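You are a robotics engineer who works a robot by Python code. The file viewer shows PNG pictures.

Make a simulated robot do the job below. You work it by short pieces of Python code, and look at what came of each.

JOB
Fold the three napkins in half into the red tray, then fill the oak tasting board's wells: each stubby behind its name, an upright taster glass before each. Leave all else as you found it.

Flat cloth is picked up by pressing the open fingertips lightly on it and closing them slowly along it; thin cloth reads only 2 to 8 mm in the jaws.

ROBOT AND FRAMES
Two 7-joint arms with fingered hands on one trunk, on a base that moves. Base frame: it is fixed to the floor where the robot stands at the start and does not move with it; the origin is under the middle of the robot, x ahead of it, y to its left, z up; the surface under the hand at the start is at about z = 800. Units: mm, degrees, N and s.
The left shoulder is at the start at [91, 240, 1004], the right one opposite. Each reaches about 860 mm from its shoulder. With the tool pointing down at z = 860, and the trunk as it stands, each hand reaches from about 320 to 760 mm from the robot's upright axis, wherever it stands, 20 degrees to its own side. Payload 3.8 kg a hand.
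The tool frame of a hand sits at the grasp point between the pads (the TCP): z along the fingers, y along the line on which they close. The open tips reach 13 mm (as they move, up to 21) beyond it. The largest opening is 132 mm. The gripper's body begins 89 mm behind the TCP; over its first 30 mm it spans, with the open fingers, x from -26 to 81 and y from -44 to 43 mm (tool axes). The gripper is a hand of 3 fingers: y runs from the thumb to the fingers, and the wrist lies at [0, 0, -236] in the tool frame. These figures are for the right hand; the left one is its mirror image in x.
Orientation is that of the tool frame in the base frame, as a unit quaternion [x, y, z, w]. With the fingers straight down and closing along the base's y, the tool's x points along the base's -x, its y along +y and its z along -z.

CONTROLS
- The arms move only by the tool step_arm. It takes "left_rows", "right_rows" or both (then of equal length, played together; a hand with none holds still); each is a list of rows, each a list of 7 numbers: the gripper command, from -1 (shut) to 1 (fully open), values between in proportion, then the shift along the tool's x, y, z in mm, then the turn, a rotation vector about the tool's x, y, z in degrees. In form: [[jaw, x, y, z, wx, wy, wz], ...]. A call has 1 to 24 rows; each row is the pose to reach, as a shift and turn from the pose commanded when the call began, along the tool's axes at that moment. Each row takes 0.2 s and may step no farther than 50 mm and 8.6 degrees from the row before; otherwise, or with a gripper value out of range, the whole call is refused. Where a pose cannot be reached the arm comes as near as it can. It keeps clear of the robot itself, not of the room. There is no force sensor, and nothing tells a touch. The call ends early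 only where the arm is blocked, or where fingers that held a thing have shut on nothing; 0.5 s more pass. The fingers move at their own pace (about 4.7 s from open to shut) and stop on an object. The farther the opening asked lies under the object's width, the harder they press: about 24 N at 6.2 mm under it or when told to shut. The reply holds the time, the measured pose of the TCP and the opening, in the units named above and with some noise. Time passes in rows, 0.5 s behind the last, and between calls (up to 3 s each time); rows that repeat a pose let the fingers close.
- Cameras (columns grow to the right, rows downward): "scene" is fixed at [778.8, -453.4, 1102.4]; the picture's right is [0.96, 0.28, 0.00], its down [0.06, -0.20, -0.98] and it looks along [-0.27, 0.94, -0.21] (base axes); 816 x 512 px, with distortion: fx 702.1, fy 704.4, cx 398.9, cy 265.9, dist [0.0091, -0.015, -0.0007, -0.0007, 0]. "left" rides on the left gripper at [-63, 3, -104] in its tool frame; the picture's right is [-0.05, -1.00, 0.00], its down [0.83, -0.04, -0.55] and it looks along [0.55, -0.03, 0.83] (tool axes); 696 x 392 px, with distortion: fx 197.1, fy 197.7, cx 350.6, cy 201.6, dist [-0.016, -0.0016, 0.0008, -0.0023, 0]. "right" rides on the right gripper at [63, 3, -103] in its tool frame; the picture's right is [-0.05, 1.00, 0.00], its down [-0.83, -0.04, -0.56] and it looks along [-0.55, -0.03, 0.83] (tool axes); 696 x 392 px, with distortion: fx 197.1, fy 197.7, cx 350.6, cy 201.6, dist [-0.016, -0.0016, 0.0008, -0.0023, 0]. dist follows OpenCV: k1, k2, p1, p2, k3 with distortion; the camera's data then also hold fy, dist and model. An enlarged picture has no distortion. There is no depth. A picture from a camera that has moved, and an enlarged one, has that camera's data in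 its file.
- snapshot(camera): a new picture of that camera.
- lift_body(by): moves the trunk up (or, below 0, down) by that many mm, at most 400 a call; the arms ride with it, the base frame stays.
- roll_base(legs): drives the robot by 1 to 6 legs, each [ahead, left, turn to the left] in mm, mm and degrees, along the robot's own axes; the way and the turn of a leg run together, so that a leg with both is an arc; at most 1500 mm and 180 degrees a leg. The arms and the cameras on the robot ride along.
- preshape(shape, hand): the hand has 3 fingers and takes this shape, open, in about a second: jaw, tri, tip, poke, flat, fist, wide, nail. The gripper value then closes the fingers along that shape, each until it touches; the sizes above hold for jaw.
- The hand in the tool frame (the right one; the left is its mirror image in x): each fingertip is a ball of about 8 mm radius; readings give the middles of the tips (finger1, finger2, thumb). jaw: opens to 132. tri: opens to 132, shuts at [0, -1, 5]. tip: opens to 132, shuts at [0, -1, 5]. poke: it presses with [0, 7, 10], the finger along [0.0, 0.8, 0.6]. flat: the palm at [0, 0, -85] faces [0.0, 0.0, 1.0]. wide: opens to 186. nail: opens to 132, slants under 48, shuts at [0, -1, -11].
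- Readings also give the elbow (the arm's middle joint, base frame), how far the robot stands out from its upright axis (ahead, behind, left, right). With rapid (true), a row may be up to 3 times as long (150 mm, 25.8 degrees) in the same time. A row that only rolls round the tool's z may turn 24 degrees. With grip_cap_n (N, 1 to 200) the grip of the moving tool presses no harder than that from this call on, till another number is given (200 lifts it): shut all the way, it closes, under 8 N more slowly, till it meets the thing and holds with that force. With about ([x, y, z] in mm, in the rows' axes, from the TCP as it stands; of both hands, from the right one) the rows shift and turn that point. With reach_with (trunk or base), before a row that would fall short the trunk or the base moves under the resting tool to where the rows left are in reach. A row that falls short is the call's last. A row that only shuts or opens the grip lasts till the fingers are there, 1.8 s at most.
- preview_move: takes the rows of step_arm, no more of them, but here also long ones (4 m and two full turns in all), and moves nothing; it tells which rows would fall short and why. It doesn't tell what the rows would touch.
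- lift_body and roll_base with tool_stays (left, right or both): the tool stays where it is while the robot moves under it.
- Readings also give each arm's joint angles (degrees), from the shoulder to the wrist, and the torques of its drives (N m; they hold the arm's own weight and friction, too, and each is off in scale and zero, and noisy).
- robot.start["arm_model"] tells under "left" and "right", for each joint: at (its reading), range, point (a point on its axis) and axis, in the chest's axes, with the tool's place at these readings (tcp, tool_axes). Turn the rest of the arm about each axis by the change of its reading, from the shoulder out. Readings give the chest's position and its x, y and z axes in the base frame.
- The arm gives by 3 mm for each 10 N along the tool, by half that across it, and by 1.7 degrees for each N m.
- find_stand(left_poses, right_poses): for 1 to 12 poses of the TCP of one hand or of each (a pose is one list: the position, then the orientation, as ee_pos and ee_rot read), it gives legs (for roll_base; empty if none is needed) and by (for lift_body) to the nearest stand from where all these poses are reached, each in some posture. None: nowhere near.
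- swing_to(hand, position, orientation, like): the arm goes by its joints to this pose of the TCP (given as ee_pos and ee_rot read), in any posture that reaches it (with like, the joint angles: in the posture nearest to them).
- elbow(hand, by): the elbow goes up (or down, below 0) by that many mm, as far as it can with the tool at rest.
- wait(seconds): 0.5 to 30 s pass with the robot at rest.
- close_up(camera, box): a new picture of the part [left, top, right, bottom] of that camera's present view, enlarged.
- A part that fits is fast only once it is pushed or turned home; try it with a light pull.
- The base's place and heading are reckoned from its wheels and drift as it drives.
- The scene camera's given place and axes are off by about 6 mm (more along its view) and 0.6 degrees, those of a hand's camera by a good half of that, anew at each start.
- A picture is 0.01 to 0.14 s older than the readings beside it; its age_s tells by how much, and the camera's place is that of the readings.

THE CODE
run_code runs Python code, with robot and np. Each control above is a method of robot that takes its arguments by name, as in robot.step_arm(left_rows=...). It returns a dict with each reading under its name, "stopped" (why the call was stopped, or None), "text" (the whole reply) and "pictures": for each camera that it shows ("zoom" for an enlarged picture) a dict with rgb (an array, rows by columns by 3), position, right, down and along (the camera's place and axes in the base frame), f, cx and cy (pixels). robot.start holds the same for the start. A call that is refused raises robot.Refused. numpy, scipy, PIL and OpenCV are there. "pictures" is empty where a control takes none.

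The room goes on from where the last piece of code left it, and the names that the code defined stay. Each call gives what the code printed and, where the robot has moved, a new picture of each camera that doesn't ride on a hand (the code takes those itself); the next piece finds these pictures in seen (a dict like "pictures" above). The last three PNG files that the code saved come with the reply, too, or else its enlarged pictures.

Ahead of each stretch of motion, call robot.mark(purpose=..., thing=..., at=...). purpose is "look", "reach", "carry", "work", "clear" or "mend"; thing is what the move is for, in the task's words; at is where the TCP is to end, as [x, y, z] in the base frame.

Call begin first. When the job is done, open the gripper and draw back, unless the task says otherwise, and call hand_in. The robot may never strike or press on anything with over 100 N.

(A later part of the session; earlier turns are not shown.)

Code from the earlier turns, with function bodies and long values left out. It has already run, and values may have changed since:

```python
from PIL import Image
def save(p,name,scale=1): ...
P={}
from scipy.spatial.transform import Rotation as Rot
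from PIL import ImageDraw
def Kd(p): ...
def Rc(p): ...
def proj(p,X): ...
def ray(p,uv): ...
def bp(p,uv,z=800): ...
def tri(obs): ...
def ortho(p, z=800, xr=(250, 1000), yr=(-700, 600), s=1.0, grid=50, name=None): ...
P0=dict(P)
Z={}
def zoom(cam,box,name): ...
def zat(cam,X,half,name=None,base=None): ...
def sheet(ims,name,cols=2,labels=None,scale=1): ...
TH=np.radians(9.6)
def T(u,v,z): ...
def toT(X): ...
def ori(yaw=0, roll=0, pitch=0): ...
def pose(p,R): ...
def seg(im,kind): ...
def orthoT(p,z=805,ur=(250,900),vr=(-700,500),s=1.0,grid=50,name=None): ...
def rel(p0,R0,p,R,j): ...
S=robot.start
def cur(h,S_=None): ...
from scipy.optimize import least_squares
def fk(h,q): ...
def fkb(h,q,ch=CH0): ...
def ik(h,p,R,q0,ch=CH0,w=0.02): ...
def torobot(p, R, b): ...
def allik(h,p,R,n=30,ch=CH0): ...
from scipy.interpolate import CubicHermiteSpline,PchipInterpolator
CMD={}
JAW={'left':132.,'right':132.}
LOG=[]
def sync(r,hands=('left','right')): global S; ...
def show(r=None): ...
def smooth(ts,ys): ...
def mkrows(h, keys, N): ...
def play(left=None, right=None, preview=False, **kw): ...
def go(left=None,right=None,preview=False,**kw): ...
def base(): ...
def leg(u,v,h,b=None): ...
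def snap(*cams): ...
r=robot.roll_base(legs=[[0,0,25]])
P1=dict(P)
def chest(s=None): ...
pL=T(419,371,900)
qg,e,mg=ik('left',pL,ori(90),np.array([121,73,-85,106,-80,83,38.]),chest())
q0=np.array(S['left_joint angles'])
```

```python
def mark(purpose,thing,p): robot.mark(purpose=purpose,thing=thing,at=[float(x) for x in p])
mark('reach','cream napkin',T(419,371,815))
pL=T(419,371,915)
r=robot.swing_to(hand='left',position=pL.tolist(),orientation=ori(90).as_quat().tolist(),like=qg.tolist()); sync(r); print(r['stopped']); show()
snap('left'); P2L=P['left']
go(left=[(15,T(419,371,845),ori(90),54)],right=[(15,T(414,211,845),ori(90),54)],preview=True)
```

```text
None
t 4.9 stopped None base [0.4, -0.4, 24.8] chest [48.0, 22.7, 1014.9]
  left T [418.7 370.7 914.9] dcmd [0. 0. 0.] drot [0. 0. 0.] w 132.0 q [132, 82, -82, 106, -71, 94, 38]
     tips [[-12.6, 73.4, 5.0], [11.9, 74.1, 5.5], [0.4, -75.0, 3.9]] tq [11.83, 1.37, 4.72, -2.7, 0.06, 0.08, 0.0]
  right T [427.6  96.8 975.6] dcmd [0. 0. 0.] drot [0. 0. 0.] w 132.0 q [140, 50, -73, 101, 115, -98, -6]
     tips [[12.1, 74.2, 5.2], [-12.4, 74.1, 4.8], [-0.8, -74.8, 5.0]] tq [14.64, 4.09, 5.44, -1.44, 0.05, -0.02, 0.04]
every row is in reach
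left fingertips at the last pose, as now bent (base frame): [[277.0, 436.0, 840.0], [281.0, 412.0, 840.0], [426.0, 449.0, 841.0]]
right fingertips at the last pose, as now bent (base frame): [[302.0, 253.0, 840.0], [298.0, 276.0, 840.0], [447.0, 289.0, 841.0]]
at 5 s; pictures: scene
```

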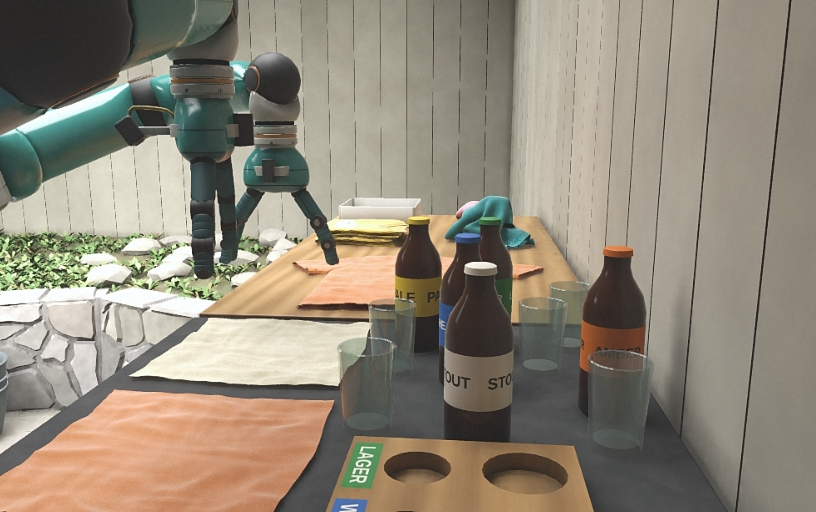

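```python
go(left=[(15,T(419,371,845),ori(90),54)],right=[(15,T(414,211,845),ori(90),54)]); show()
snap('left','right','scene'); P3=dict(P)
save(P['left'],'a.png',1.5); save(P['right'],'b.png',1.5)
sheet([orthoT(pp,808,(260,580),(130,450),s=2,grid=50) for pp in (P2L,P['left'],P['right'])],'c.png',3)
```

```text
t 8.3 stopped None base [0.4, -0.4, 24.8] chest [47.5, 22.1, 1017.2]
  left T [418.9 371.8 845.1] dcmd [-0.1  0.8  0.1] drot [-0.   0.2 -0. ] w 52.8 q [124, 81, -85, 109, -77, 86, 39]
     tips [[-11.9, 32.7, 5.0], [12.2, 32.8, 5.2], [0.8, -35.6, 4.1]] tq [11.89, 3.76, 4.93, -2.24, 0.08, 0.07, -0.04]
  right T [413.6 210.9 844.7] dcmd [-0.4 -0.1 -0.3] drot [-0.1 -0.2  0.1] w 52.5 q [127, 28, -74, 89, 97, -92, -76]
     tips [[12.0, 34.1, 5.1], [-12.2, 34.5, 5.3], [0.4, -36.0, 4.5]] tq [16.37, 5.49, 5.94, 0.41, -0.01, 0.02, 0.1]
at 8 s; pictures: scene, a.png, b.png, c.png
```

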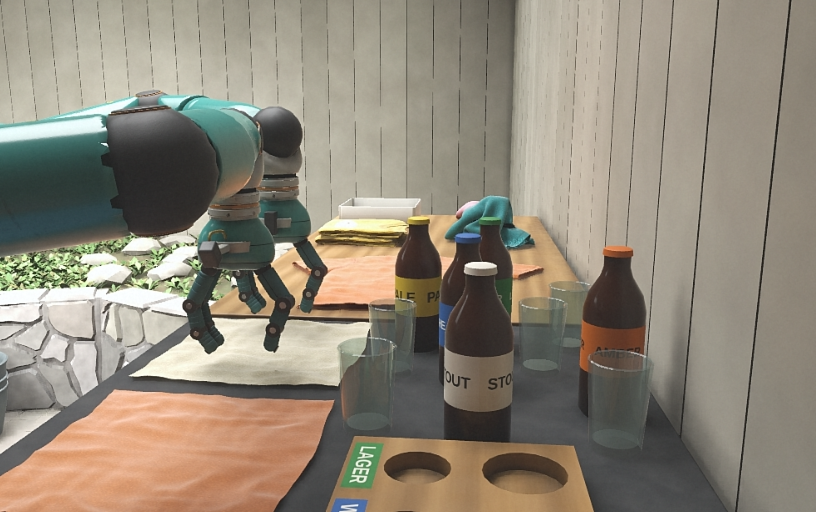

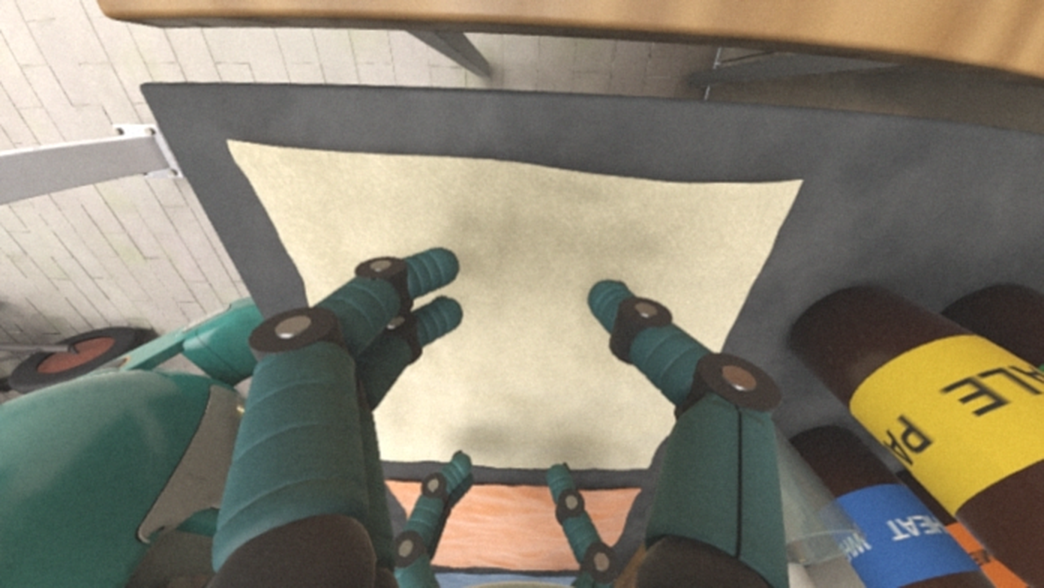

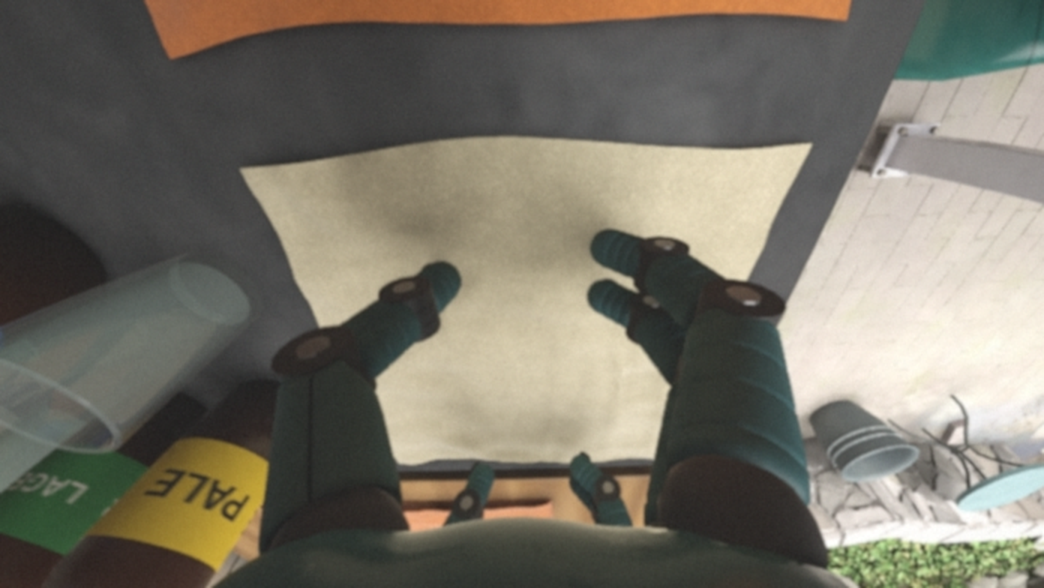

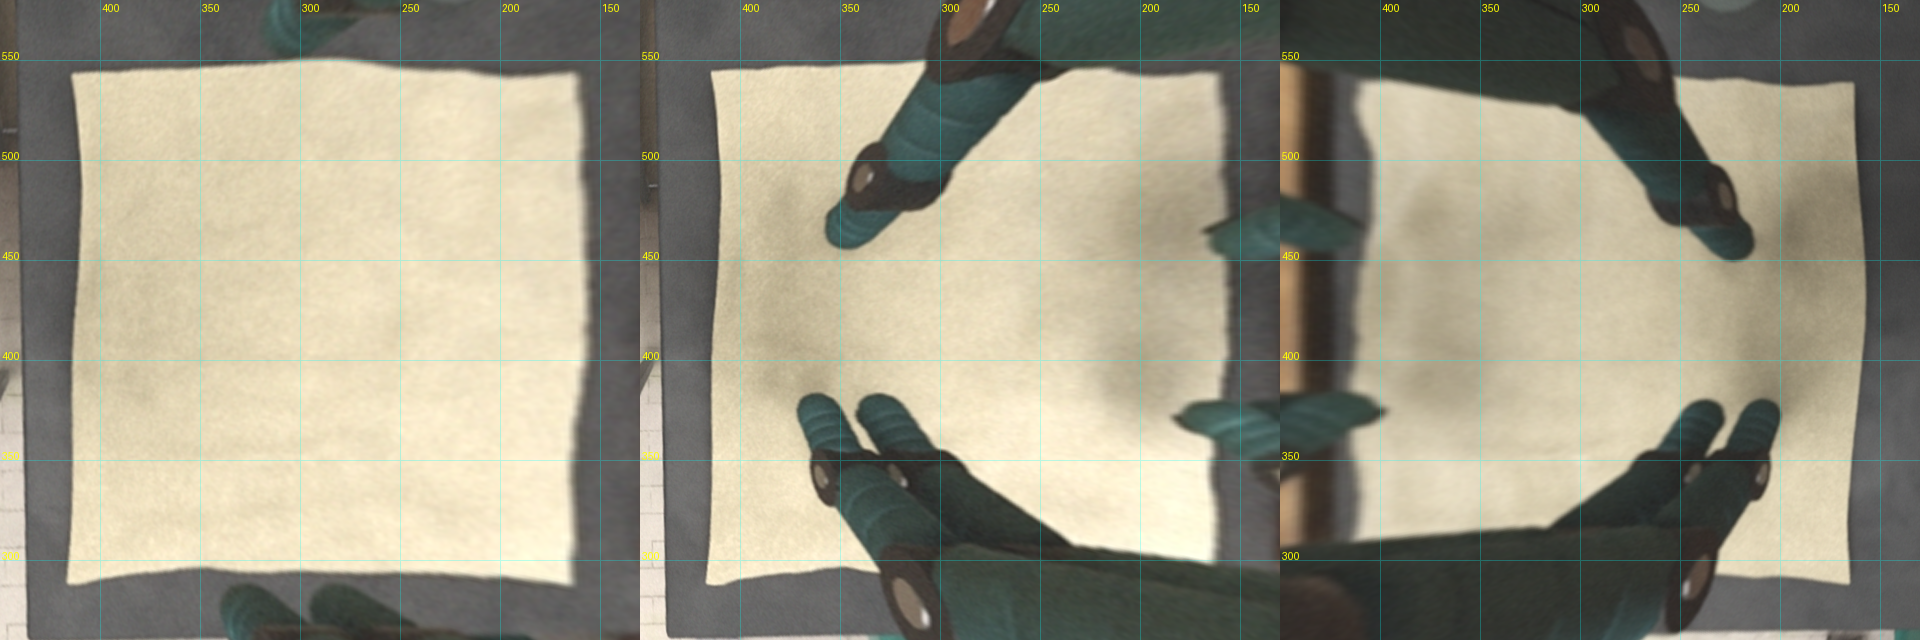

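```python
def tipsW(h,s=None):
    s=s or S; p,R=cur(h,s); return p+R.apply(np.array(s[h+'_fingertips']))
def sph(p,X,r,n=60):
    v=X-p['position']; d=np.linalg.norm(v); v=v/d; a=np.cross(v,[0.3,0.2,1]); a/=np.linalg.norm(a); b=np.cross(v,a)
    t=np.linspace(0,2*np.pi,n); rr=r*np.sqrt(1-r*r/d/d); c=X-v*r*r/d
    return proj(p,c+rr*(np.outer(np.cos(t),a)+np.outer(np.sin(t),b)))
def draw(p,curves,scale=1,col=(255,255,0)):
    im=Image.fromarray(p['rgb'].astype(np.uint8))
    if scale!=1: im=im.resize((int(im.width*scale),int(im.height*scale)),Image.LANCZOS)
    d=ImageDraw.Draw(im)
    for c in curves:
        c=np.atleast_2d(c); c=(c[(c[:,0]>-5e3)]+.5)*scale-.5
        if len(c)>1: d.line([tuple(x) for x in c],fill=col)
        elif len(c)==1: x,y=c[0]; d.line([(x-4,y),(x+4,y)],fill=col); d.line([(x,y-4),(x,y+4)],fill=col)
    return im
S3=S
for h,nm in(('left','a'),('right','b')):
    q=zat(h,tipsW(h).mean(0),90,'tip3'+h)
    draw(q,[sph(q,X,8) for X in tipsW(h)],2).save(nm+'.png')
```

```text
at 8 s; pictures: a.png, b.png
```

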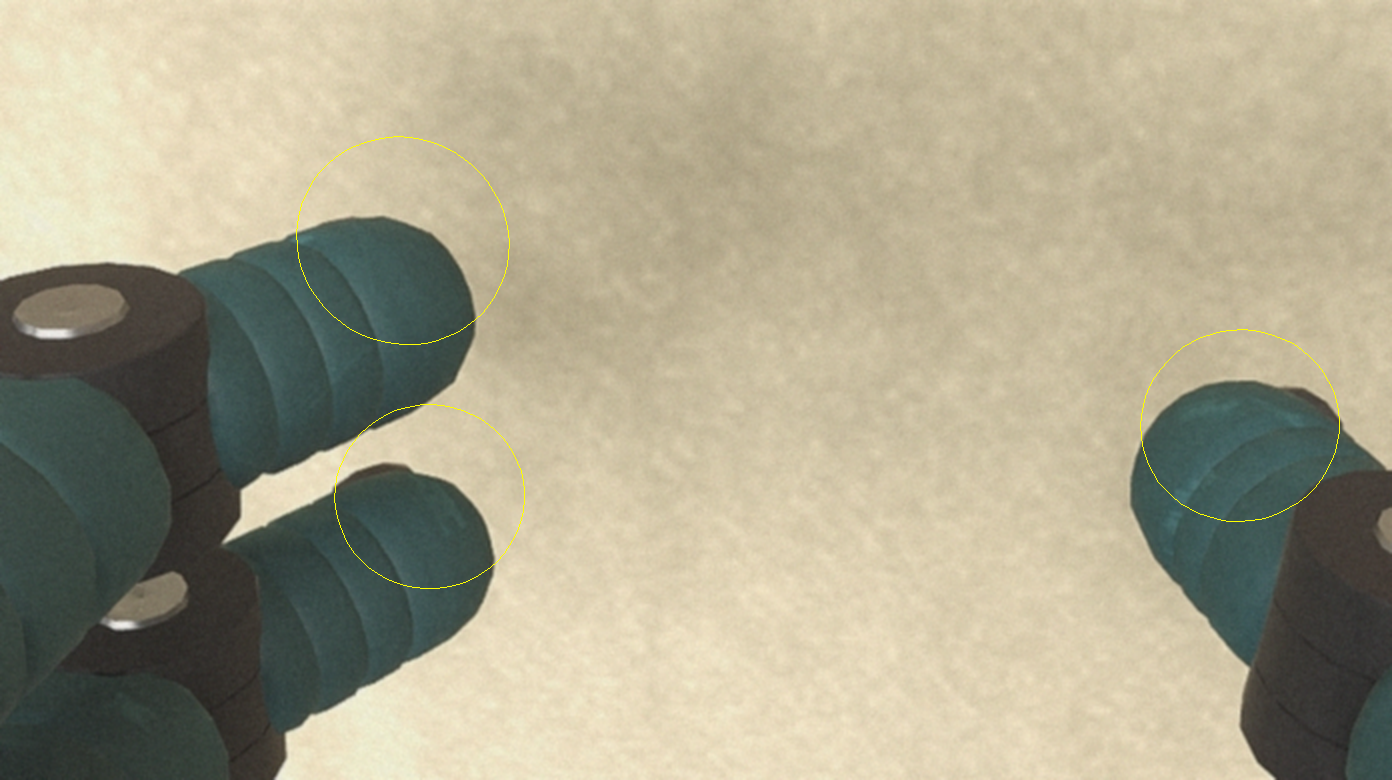

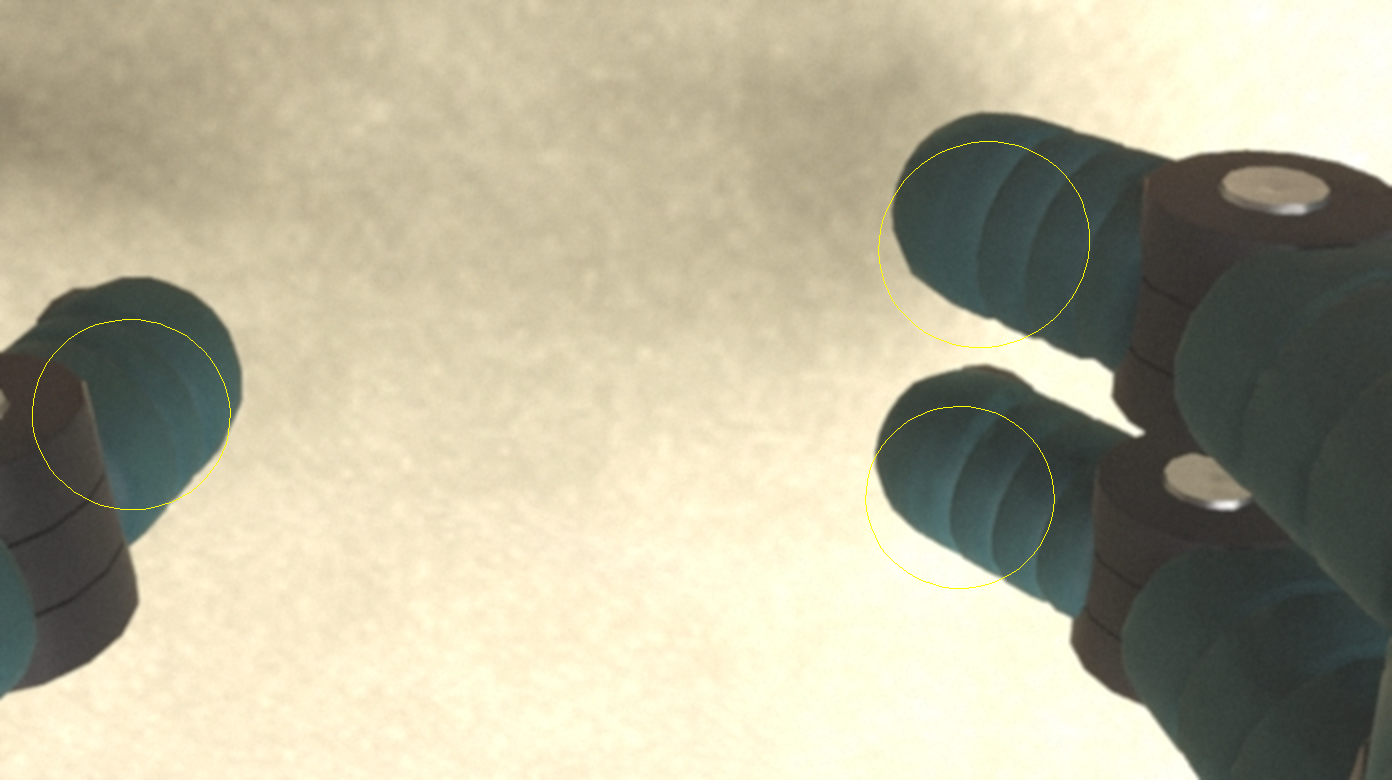

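```python
CAL={'left':np.zeros(6),'right':np.zeros(6)}
NOM={}
for h in('left','right'):
    p,R=cur(h,robot.start); NOM[h]=(R.inv().apply(P0[h]['position']-p),R.inv().as_matrix()@Rc(P0[h]).T)
def fix(p,h,c=None):
    c=CAL[h] if c is None else c
    Rw=Rc(p).T; Rt=Rw@NOM[h][1].T   # tool rotation
    q=dict(p); q['position']=p['position']+Rt@c[:3]
    Rn=Rot.from_rotvec(Rt@np.radians(c[3:])).as_matrix()@Rw
    q['right'],q['down'],q['along']=Rn.T
    return q
tipobs={'left':[(Z['tip3left'],tipsW('left',S3),(np.array([(371,321),(400,564),(1232,481)])+.5)/2-.5),
                (P0['left'],tipsW('left',robot.start),(np.array([(447,352),(468,415),(930,407)])+.5)/2-.5)],
        'right':[(Z['tip3right'],tipsW('right',S3),(np.array([(997,215),(968,459),(140,377)])+.5)/2-.5),
                (P0['right'],tipsW('right',robot.start),(np.array([(946,326),(925,392),(472,382)])+.5)/2-.5)]}
for h in tipobs:
    def f(c):
        o=[c[:3]/3,c[3:]/0.35]
        for p,X,uv in tipobs[h]:
            o.append(((proj(fix(p,h,c),X)-uv)/(p['f']/125*0.6)).ravel())
        return np.concatenate(o)
    r=least_squares(f,np.zeros(6)); CAL[h]=r.x; print(h,np.round(r.x,2),np.round(r.fun[6:],1))
sheet([orthoT(fix(pp,h),806,(260,580),(130,450),s=2,grid=50) for pp,h in ((P0['left'],'left'),(P2L,'left'),(P3['left'],'left'),(P1['right'],'right'),(P3['right'],'right'))],'c.png',3)
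```

```text
left [-3.19 -1.67  5.06  0.04 -0.1   0.45] [ 0.8 -1.1  1.2  0.1 -0.2  1.2 -0.6 -1.3 -0.2  0.9 -0.8  0. ]
right [-2.41 -1.25 -1.67 -0.2  -0.16 -0.25] [-1.2 -1.4 -0.8  0.2 -0.4 -0.3  0.7 -0.4  0.6  1.4  1.1  0.8]
at 8 s; pictures: c.png
```

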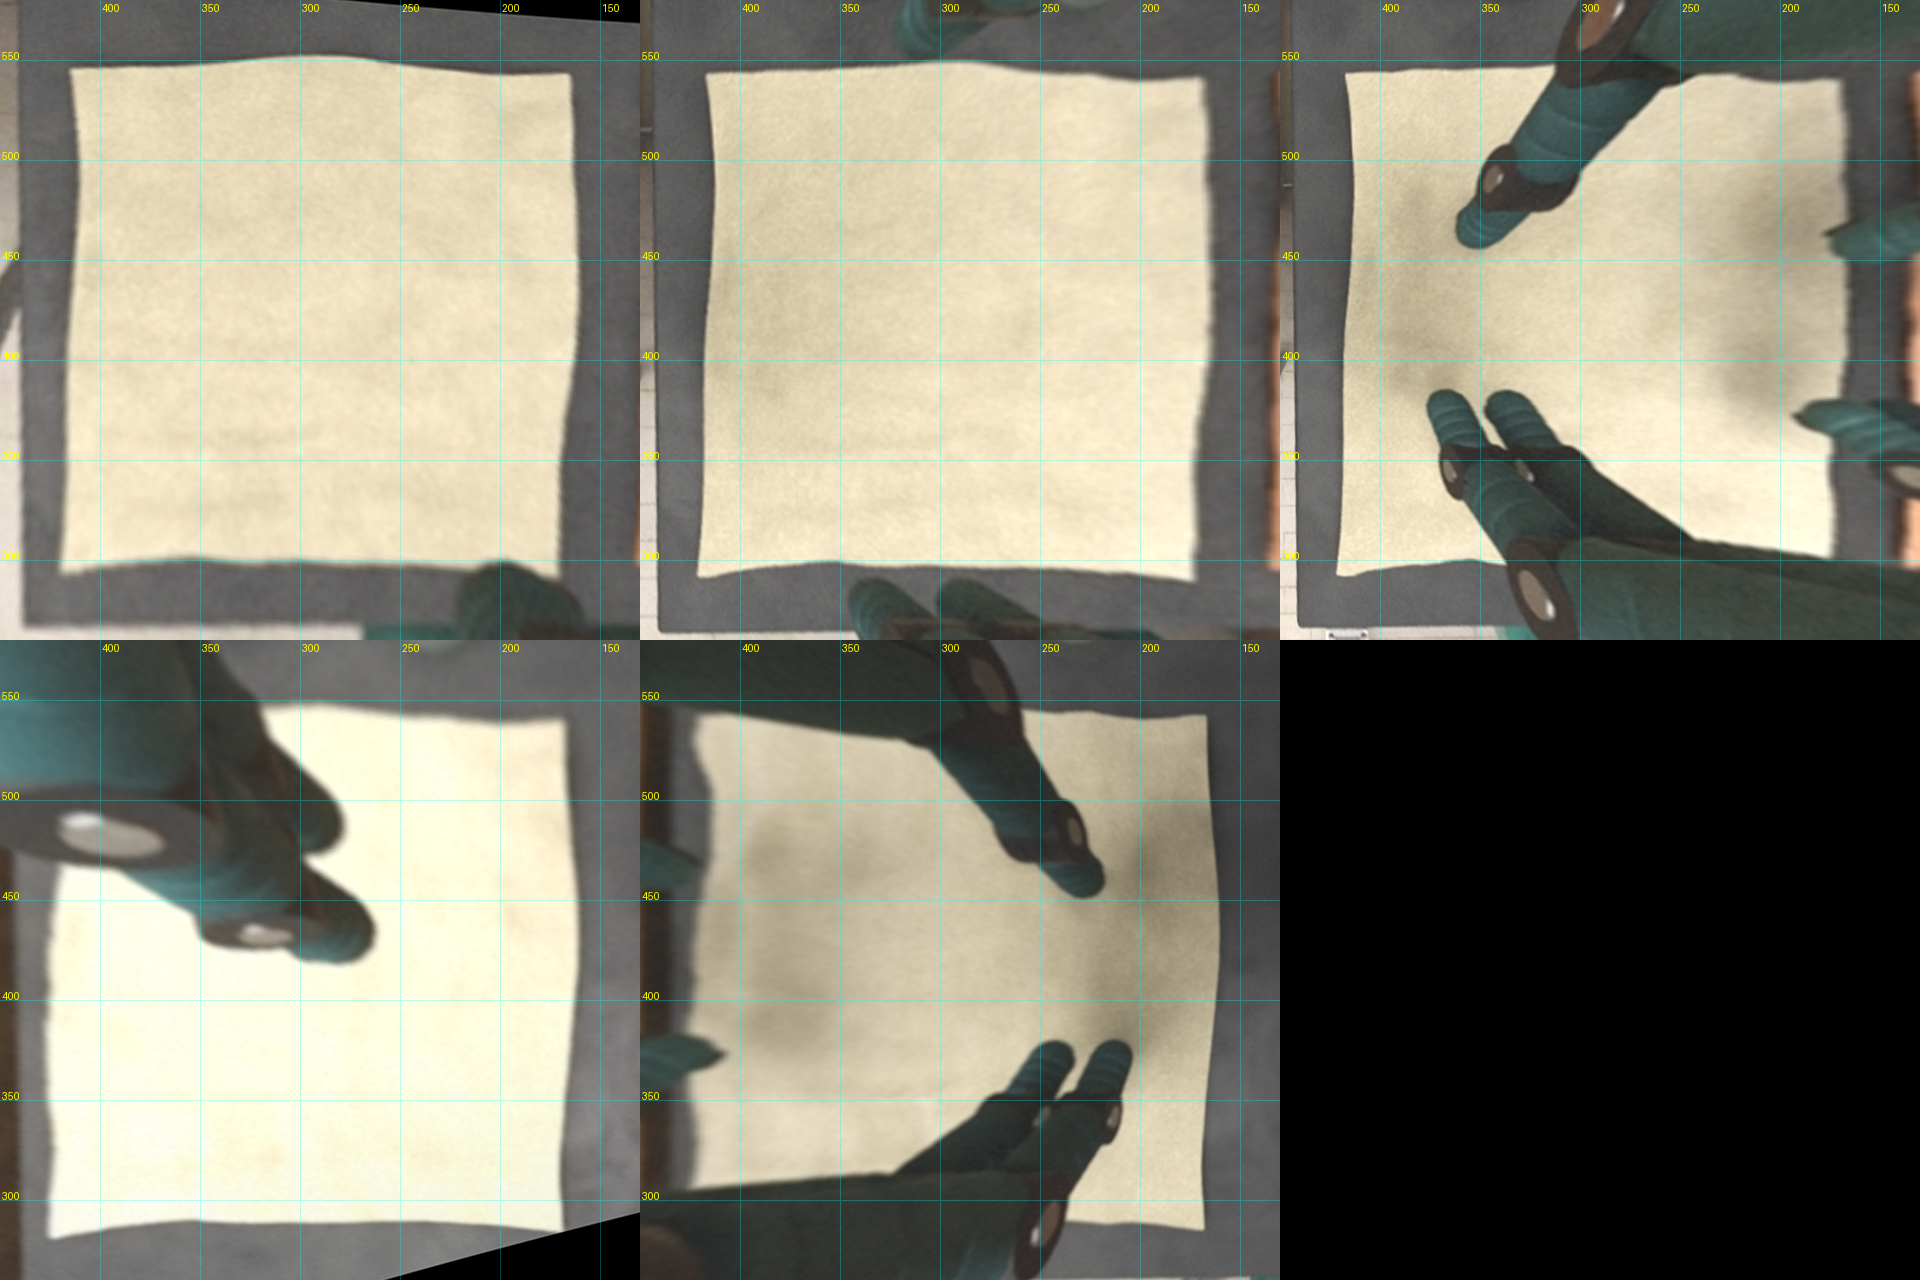

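```python
go(left=[(5,T(419,373,821),None,None),(8,T(419,373,817.5),None,None)],right=[(5,T(414.5,213,823),None,None),(8,T(414.5,213,819.5),None,None)]); show()
snap('scene'); Z['a']=zat('scene',T(417,260,825),110); save(Z['a'],'a.png',1.5)
```

```text
t 10.0 stopped None base [0.5, -0.4, 24.8] chest [47.9, 22.4, 1014.8]
  left T [419.3 373.6 818. ] dcmd [0.3 0.6 0.5] drot [-0.   0.2 -0. ] w 54.2 q [121, 81, -85, 110, -80, 83, 39]
     tips [[-11.5, 35.5, 5.6], [11.9, 35.6, 4.4], [-0.7, -35.9, 4.1]] tq [11.45, 3.33, 4.79, -1.73, -0.08, -0.01, 0.05]
  right T [414.7 212.7 819.8] dcmd [ 0.2 -0.3  0.3] drot [-0.1 -0.2 -0.1] w 53.5 q [126, 27, -77, 89, 96, -90, -75]
     tips [[12.2, 34.5, 4.7], [-12.0, 35.7, 5.8], [0.4, -36.0, 4.5]] tq [16.31, 4.5, 5.77, 0.3, -0.04, 0.01, 0.05]
at 10 s; pictures: scene, a.png
```

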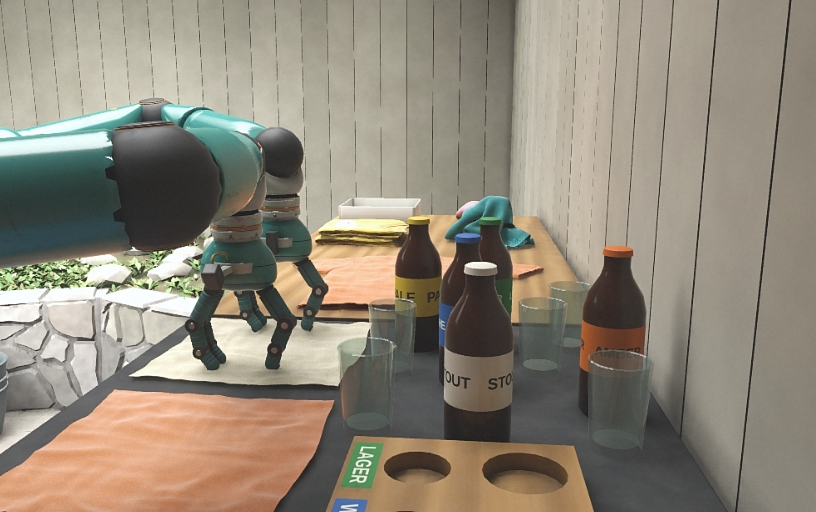

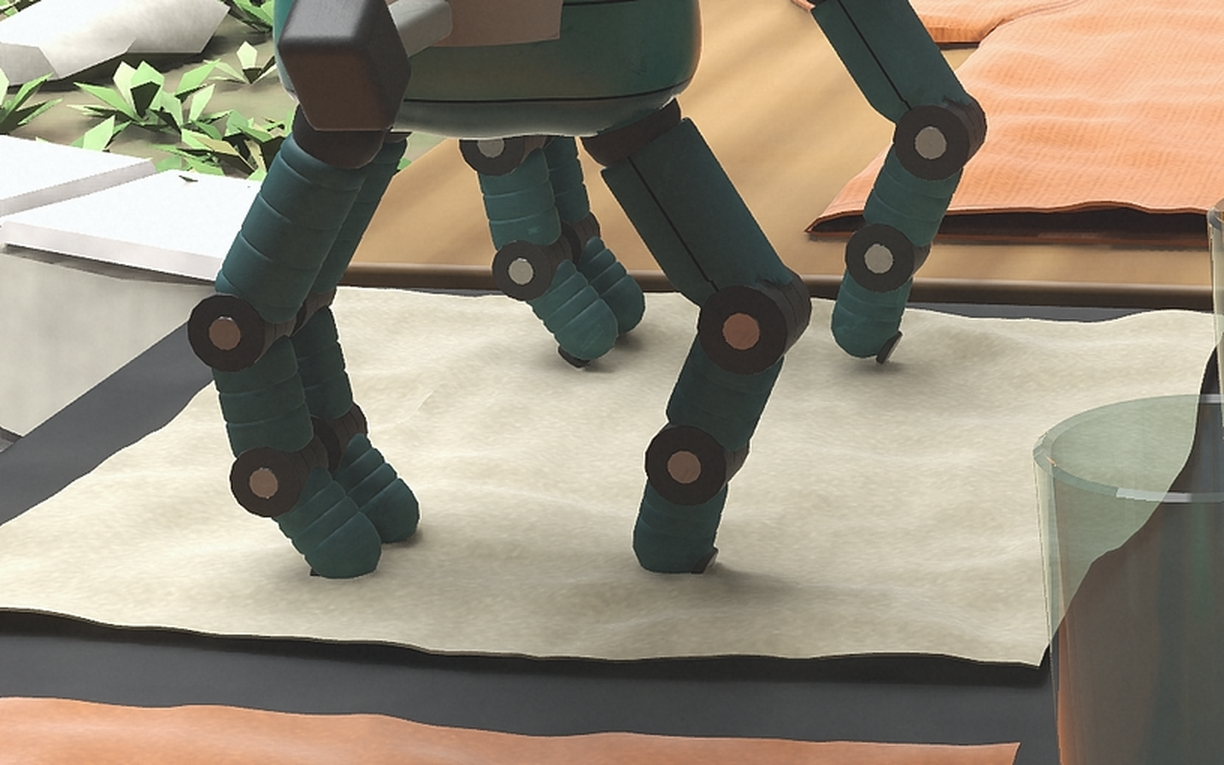

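```python
mark('reach','cream napkin',T(419,373,812.5))
go(left=[(3,T(419,373,812.5),None,None)],right=[(3,T(414.5,213,816.5),None,None)]); show()
snap('scene'); Z['a']=zat('scene',T(417,260,825),110); save(Z['a'],'a.png',1.5)
```

```text
t 11.1 stopped None base [0.5, -0.4, 24.8] chest [47.6, 22.1, 1014.9]
  left T [418.8 373.6 814.6] dcmd [-0.2  0.6  2.1] drot [0.1 0.2 0.1] w 54.2 q [120, 81, -85, 110, -80, 82, 39]
     tips [[-11.5, 35.5, 5.6], [11.9, 35.6, 4.4], [-0.7, -35.9, 4.1]] tq [10.63, 2.72, 3.97, -1.39, 0.15, -0.06, -0.03]
  right T [414.5 213.1 818.5] dcmd [0.  0.1 2. ] drot [ 0.  -0.2 -0.1] w 53.2 q [126, 27, -77, 89, 96, -90, -76]
     tips [[12.2, 34.5, 4.7], [-12.0, 35.7, 5.8], [0.4, -36.0, 4.5]] tq [14.19, 4.51, 4.91, 0.2, 0.12, 0.1, -0.03]
at 11 s; pictures: scene, a.png
```

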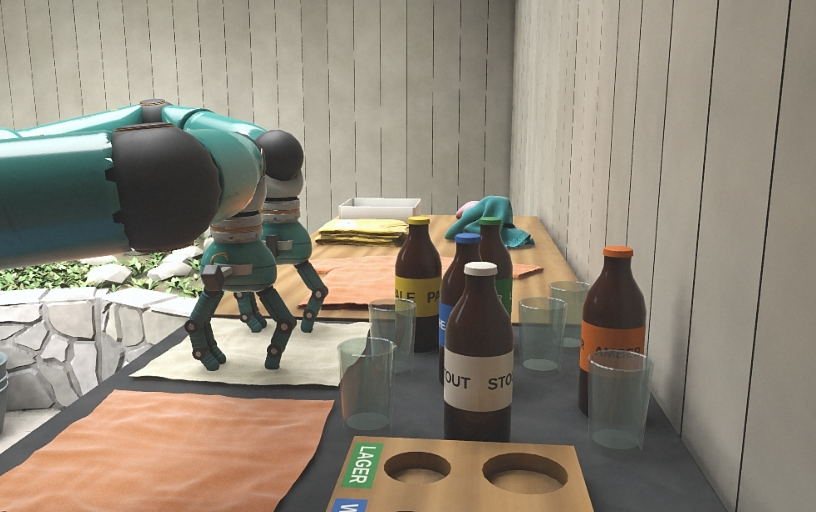

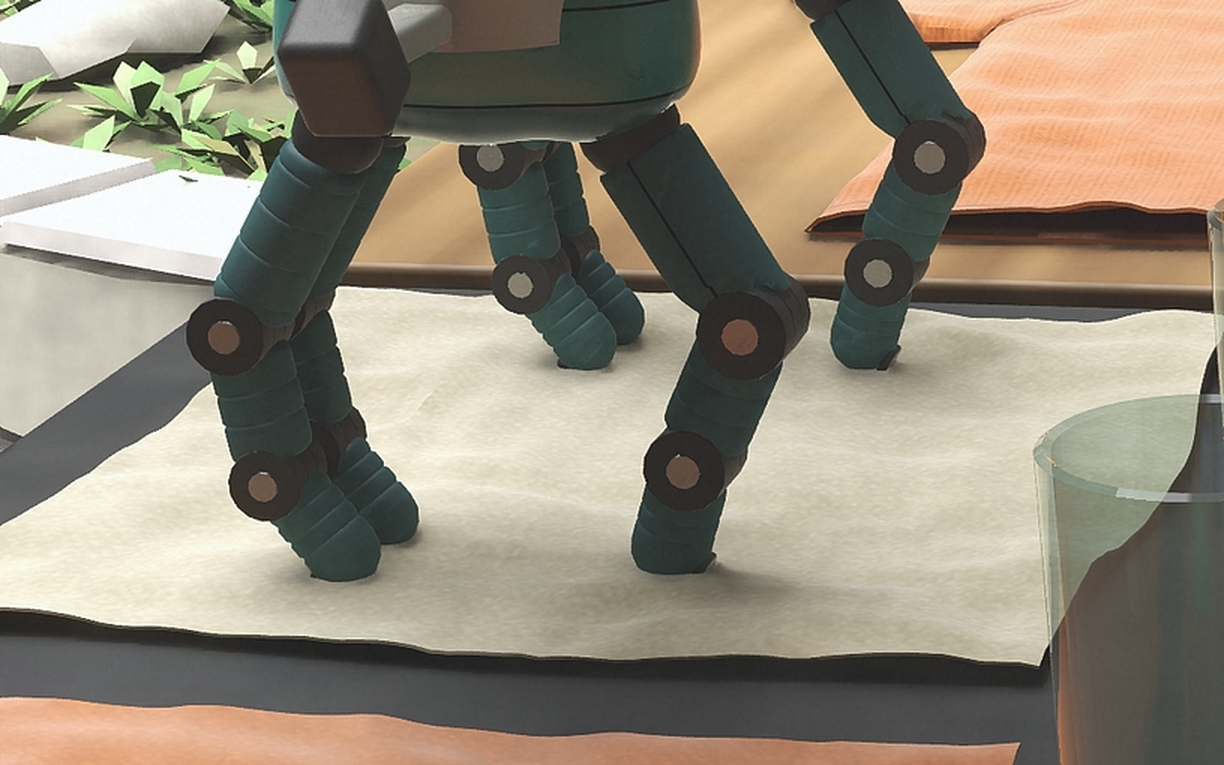

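```python
def pinch(w0=54,n=11):
    ws=list(np.linspace(w0,13,n+1)[1:])+[6,0,0]
    return play(left=[(*CMD['left'],w) for w in ws],right=[(*CMD['right'],w) for w in ws])
mark('work','cream napkin',CMD['left'][0])
pinch(); show()
snap('scene','left','right'); Z['a']=zat('scene',T(417,260,825),130); save(Z['a'],'a.png',1.5)
save(P['left'],'b.png',1.5); save(P['right'],'c.png',1.5)
```

```text
!! t: 13.5
left_ee_pos: [351.4, 437.9, 814.8]
left_ee_rot: [0.764, -0.645, 0.0, 0.001]
left_width: 36.5
left_shape: jaw
left_fingertips: [[-12.0, 26.8, 5.4], [11.8, 27.0, 5.5], [-0.3, -28.3, 5.1]]
left_joint angles: [120.6, 81.0, -85.4, 109.8, -79.8, 82.4, 39.1]
left_joint torques: [11.12, 3.13, 3.95, -1.3, 0.25, 0.22, -0.01]
left_elbow: [80.1, 559.0, 1085.9]
right_ee_pos: [373.3, 279.0, 818.7]
right_ee_rot: [0.763, -0.646, -0.001, 0.0]
right_width: 33.0
right_shape: jaw
right_fingertips: [[12.1, 23.8, 5.1], [-12.2, 24.2, 4.4], [0.0, -25.9, 4.3]]
right_joint angles: [126.0, 27.4, -76.5, 88.7, 95.7, -89.7, -75.5]
right_joint torques: [15.05, 3.87, 4.71, 0.67, 0.27, 0.08, 0.03]
right_elbow: [467.1, -5.2, 1053.1]
left joints allow a turn about the tool's z of: [210.0, -130.0]
right joints allow a turn about the tool's z of: [250.0, -90.0]
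trunk travel left (down, up): [-314.0, 167.0]
robot x, y, heading: [0.5, -0.4, 24.8]
stands out: [570.0, 290.0, 540.0, 300.0]
chest position: [47.9, 22.2, 1014.8]
chest axes: [[0.771, 0.3613, -0.5245], [-0.4243, 0.9055, 0.0002], [0.475, 0.2224, 0.8514]]
stopped in row 5 (left hand): the held thing left the tool; the commanded pose is now the measured one
t 13.5 stopped stopped in row 5 (left hand): the held thing left the tool; the commanded pose is now the measured one base [0.5, -0.4, 24.8] chest [47.9, 22.2, 1014.8]
  left T [419.5 373.2 814.8] dcmd [0. 0. 0.] drot [0. 0. 0.] w 36.5 q [121, 81, -85, 110, -80, 82, 39]
     tips [[-12.0, 26.8, 5.4], [11.8, 27.0, 5.5], [-0.3, -28.3, 5.1]] tq [11.12, 3.13, 3.95, -1.3, 0.25, 0.22, -0.01]
  right T [414.6 212.8 818.7] dcmd [0. 0. 0.] drot [0. 0. 0.] w 33.0 q [126, 27, -76, 89, 96, -90, -76]
     tips [[12.1, 23.8, 5.1], [-12.2, 24.2, 4.4], [0.0, -25.9, 4.3]] tq [15.05, 3.87, 4.71, 0.67, 0.27, 0.08, 0.03]
at 13 s; pictures: scene, a.png, b.png, c.png
```

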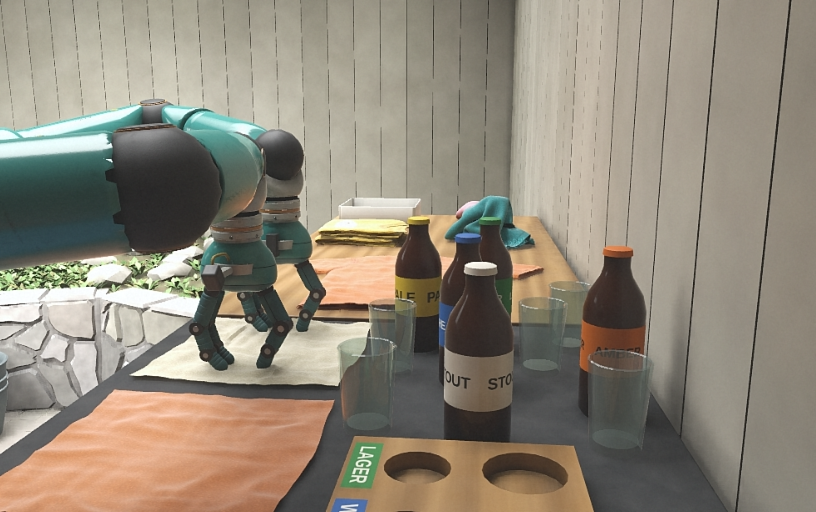

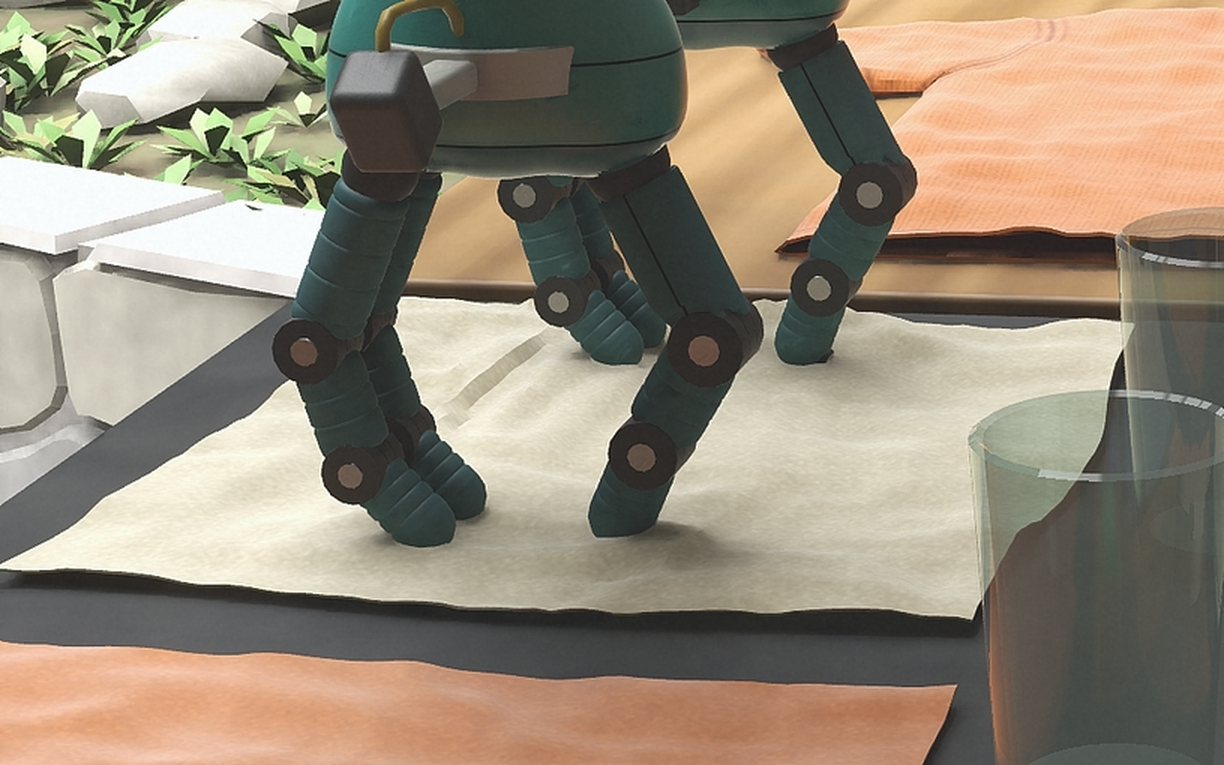

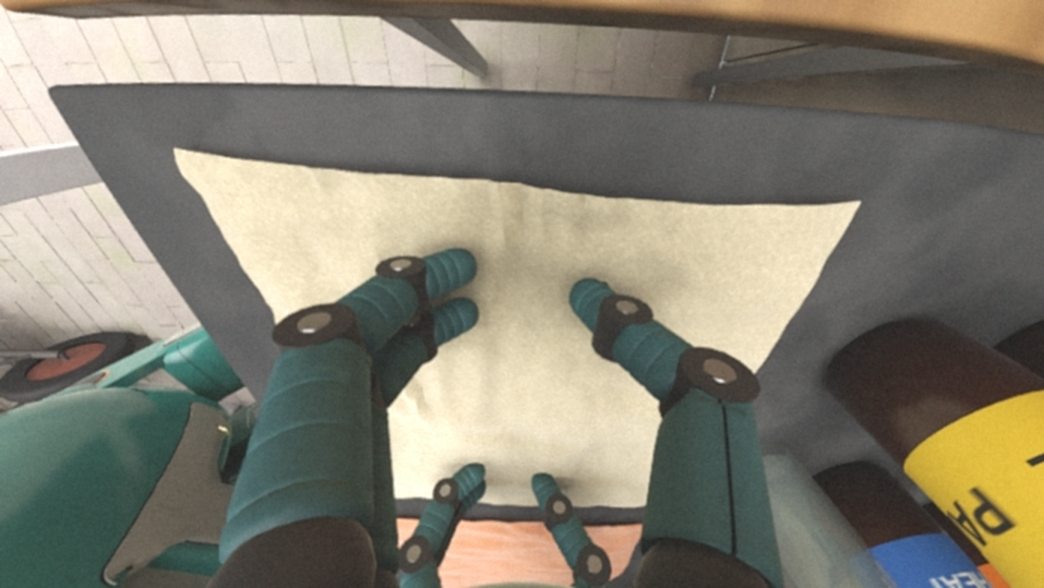

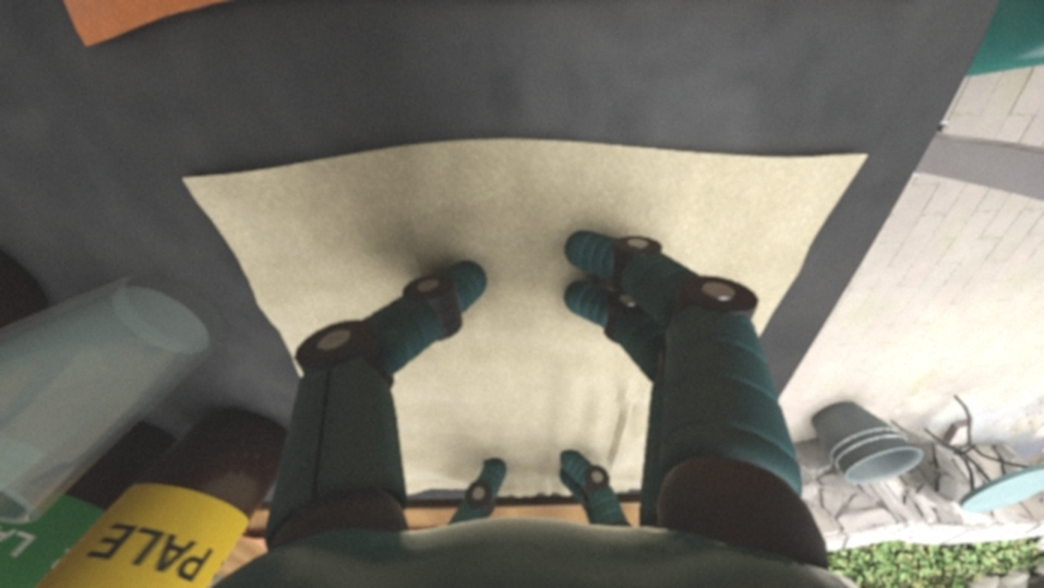

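```python
sheet([orthoT(fix(pp,h),z,(260,580),(130,450),s=2.4,grid=50) for pp,h,z in ((P3['left'],'left',805),(P['left'],'left',805),(P3['right'],'right',808),(P['right'],'right',808))],'a.png',2)
q=zat('scene',T(415,213,815),55); save(q,'b.png',1.5)
q=zat('left',T(419,373,815),110); save(q,'c.png',1.8)
```

```text
at 13 s; pictures: a.png, b.png, c.png
```

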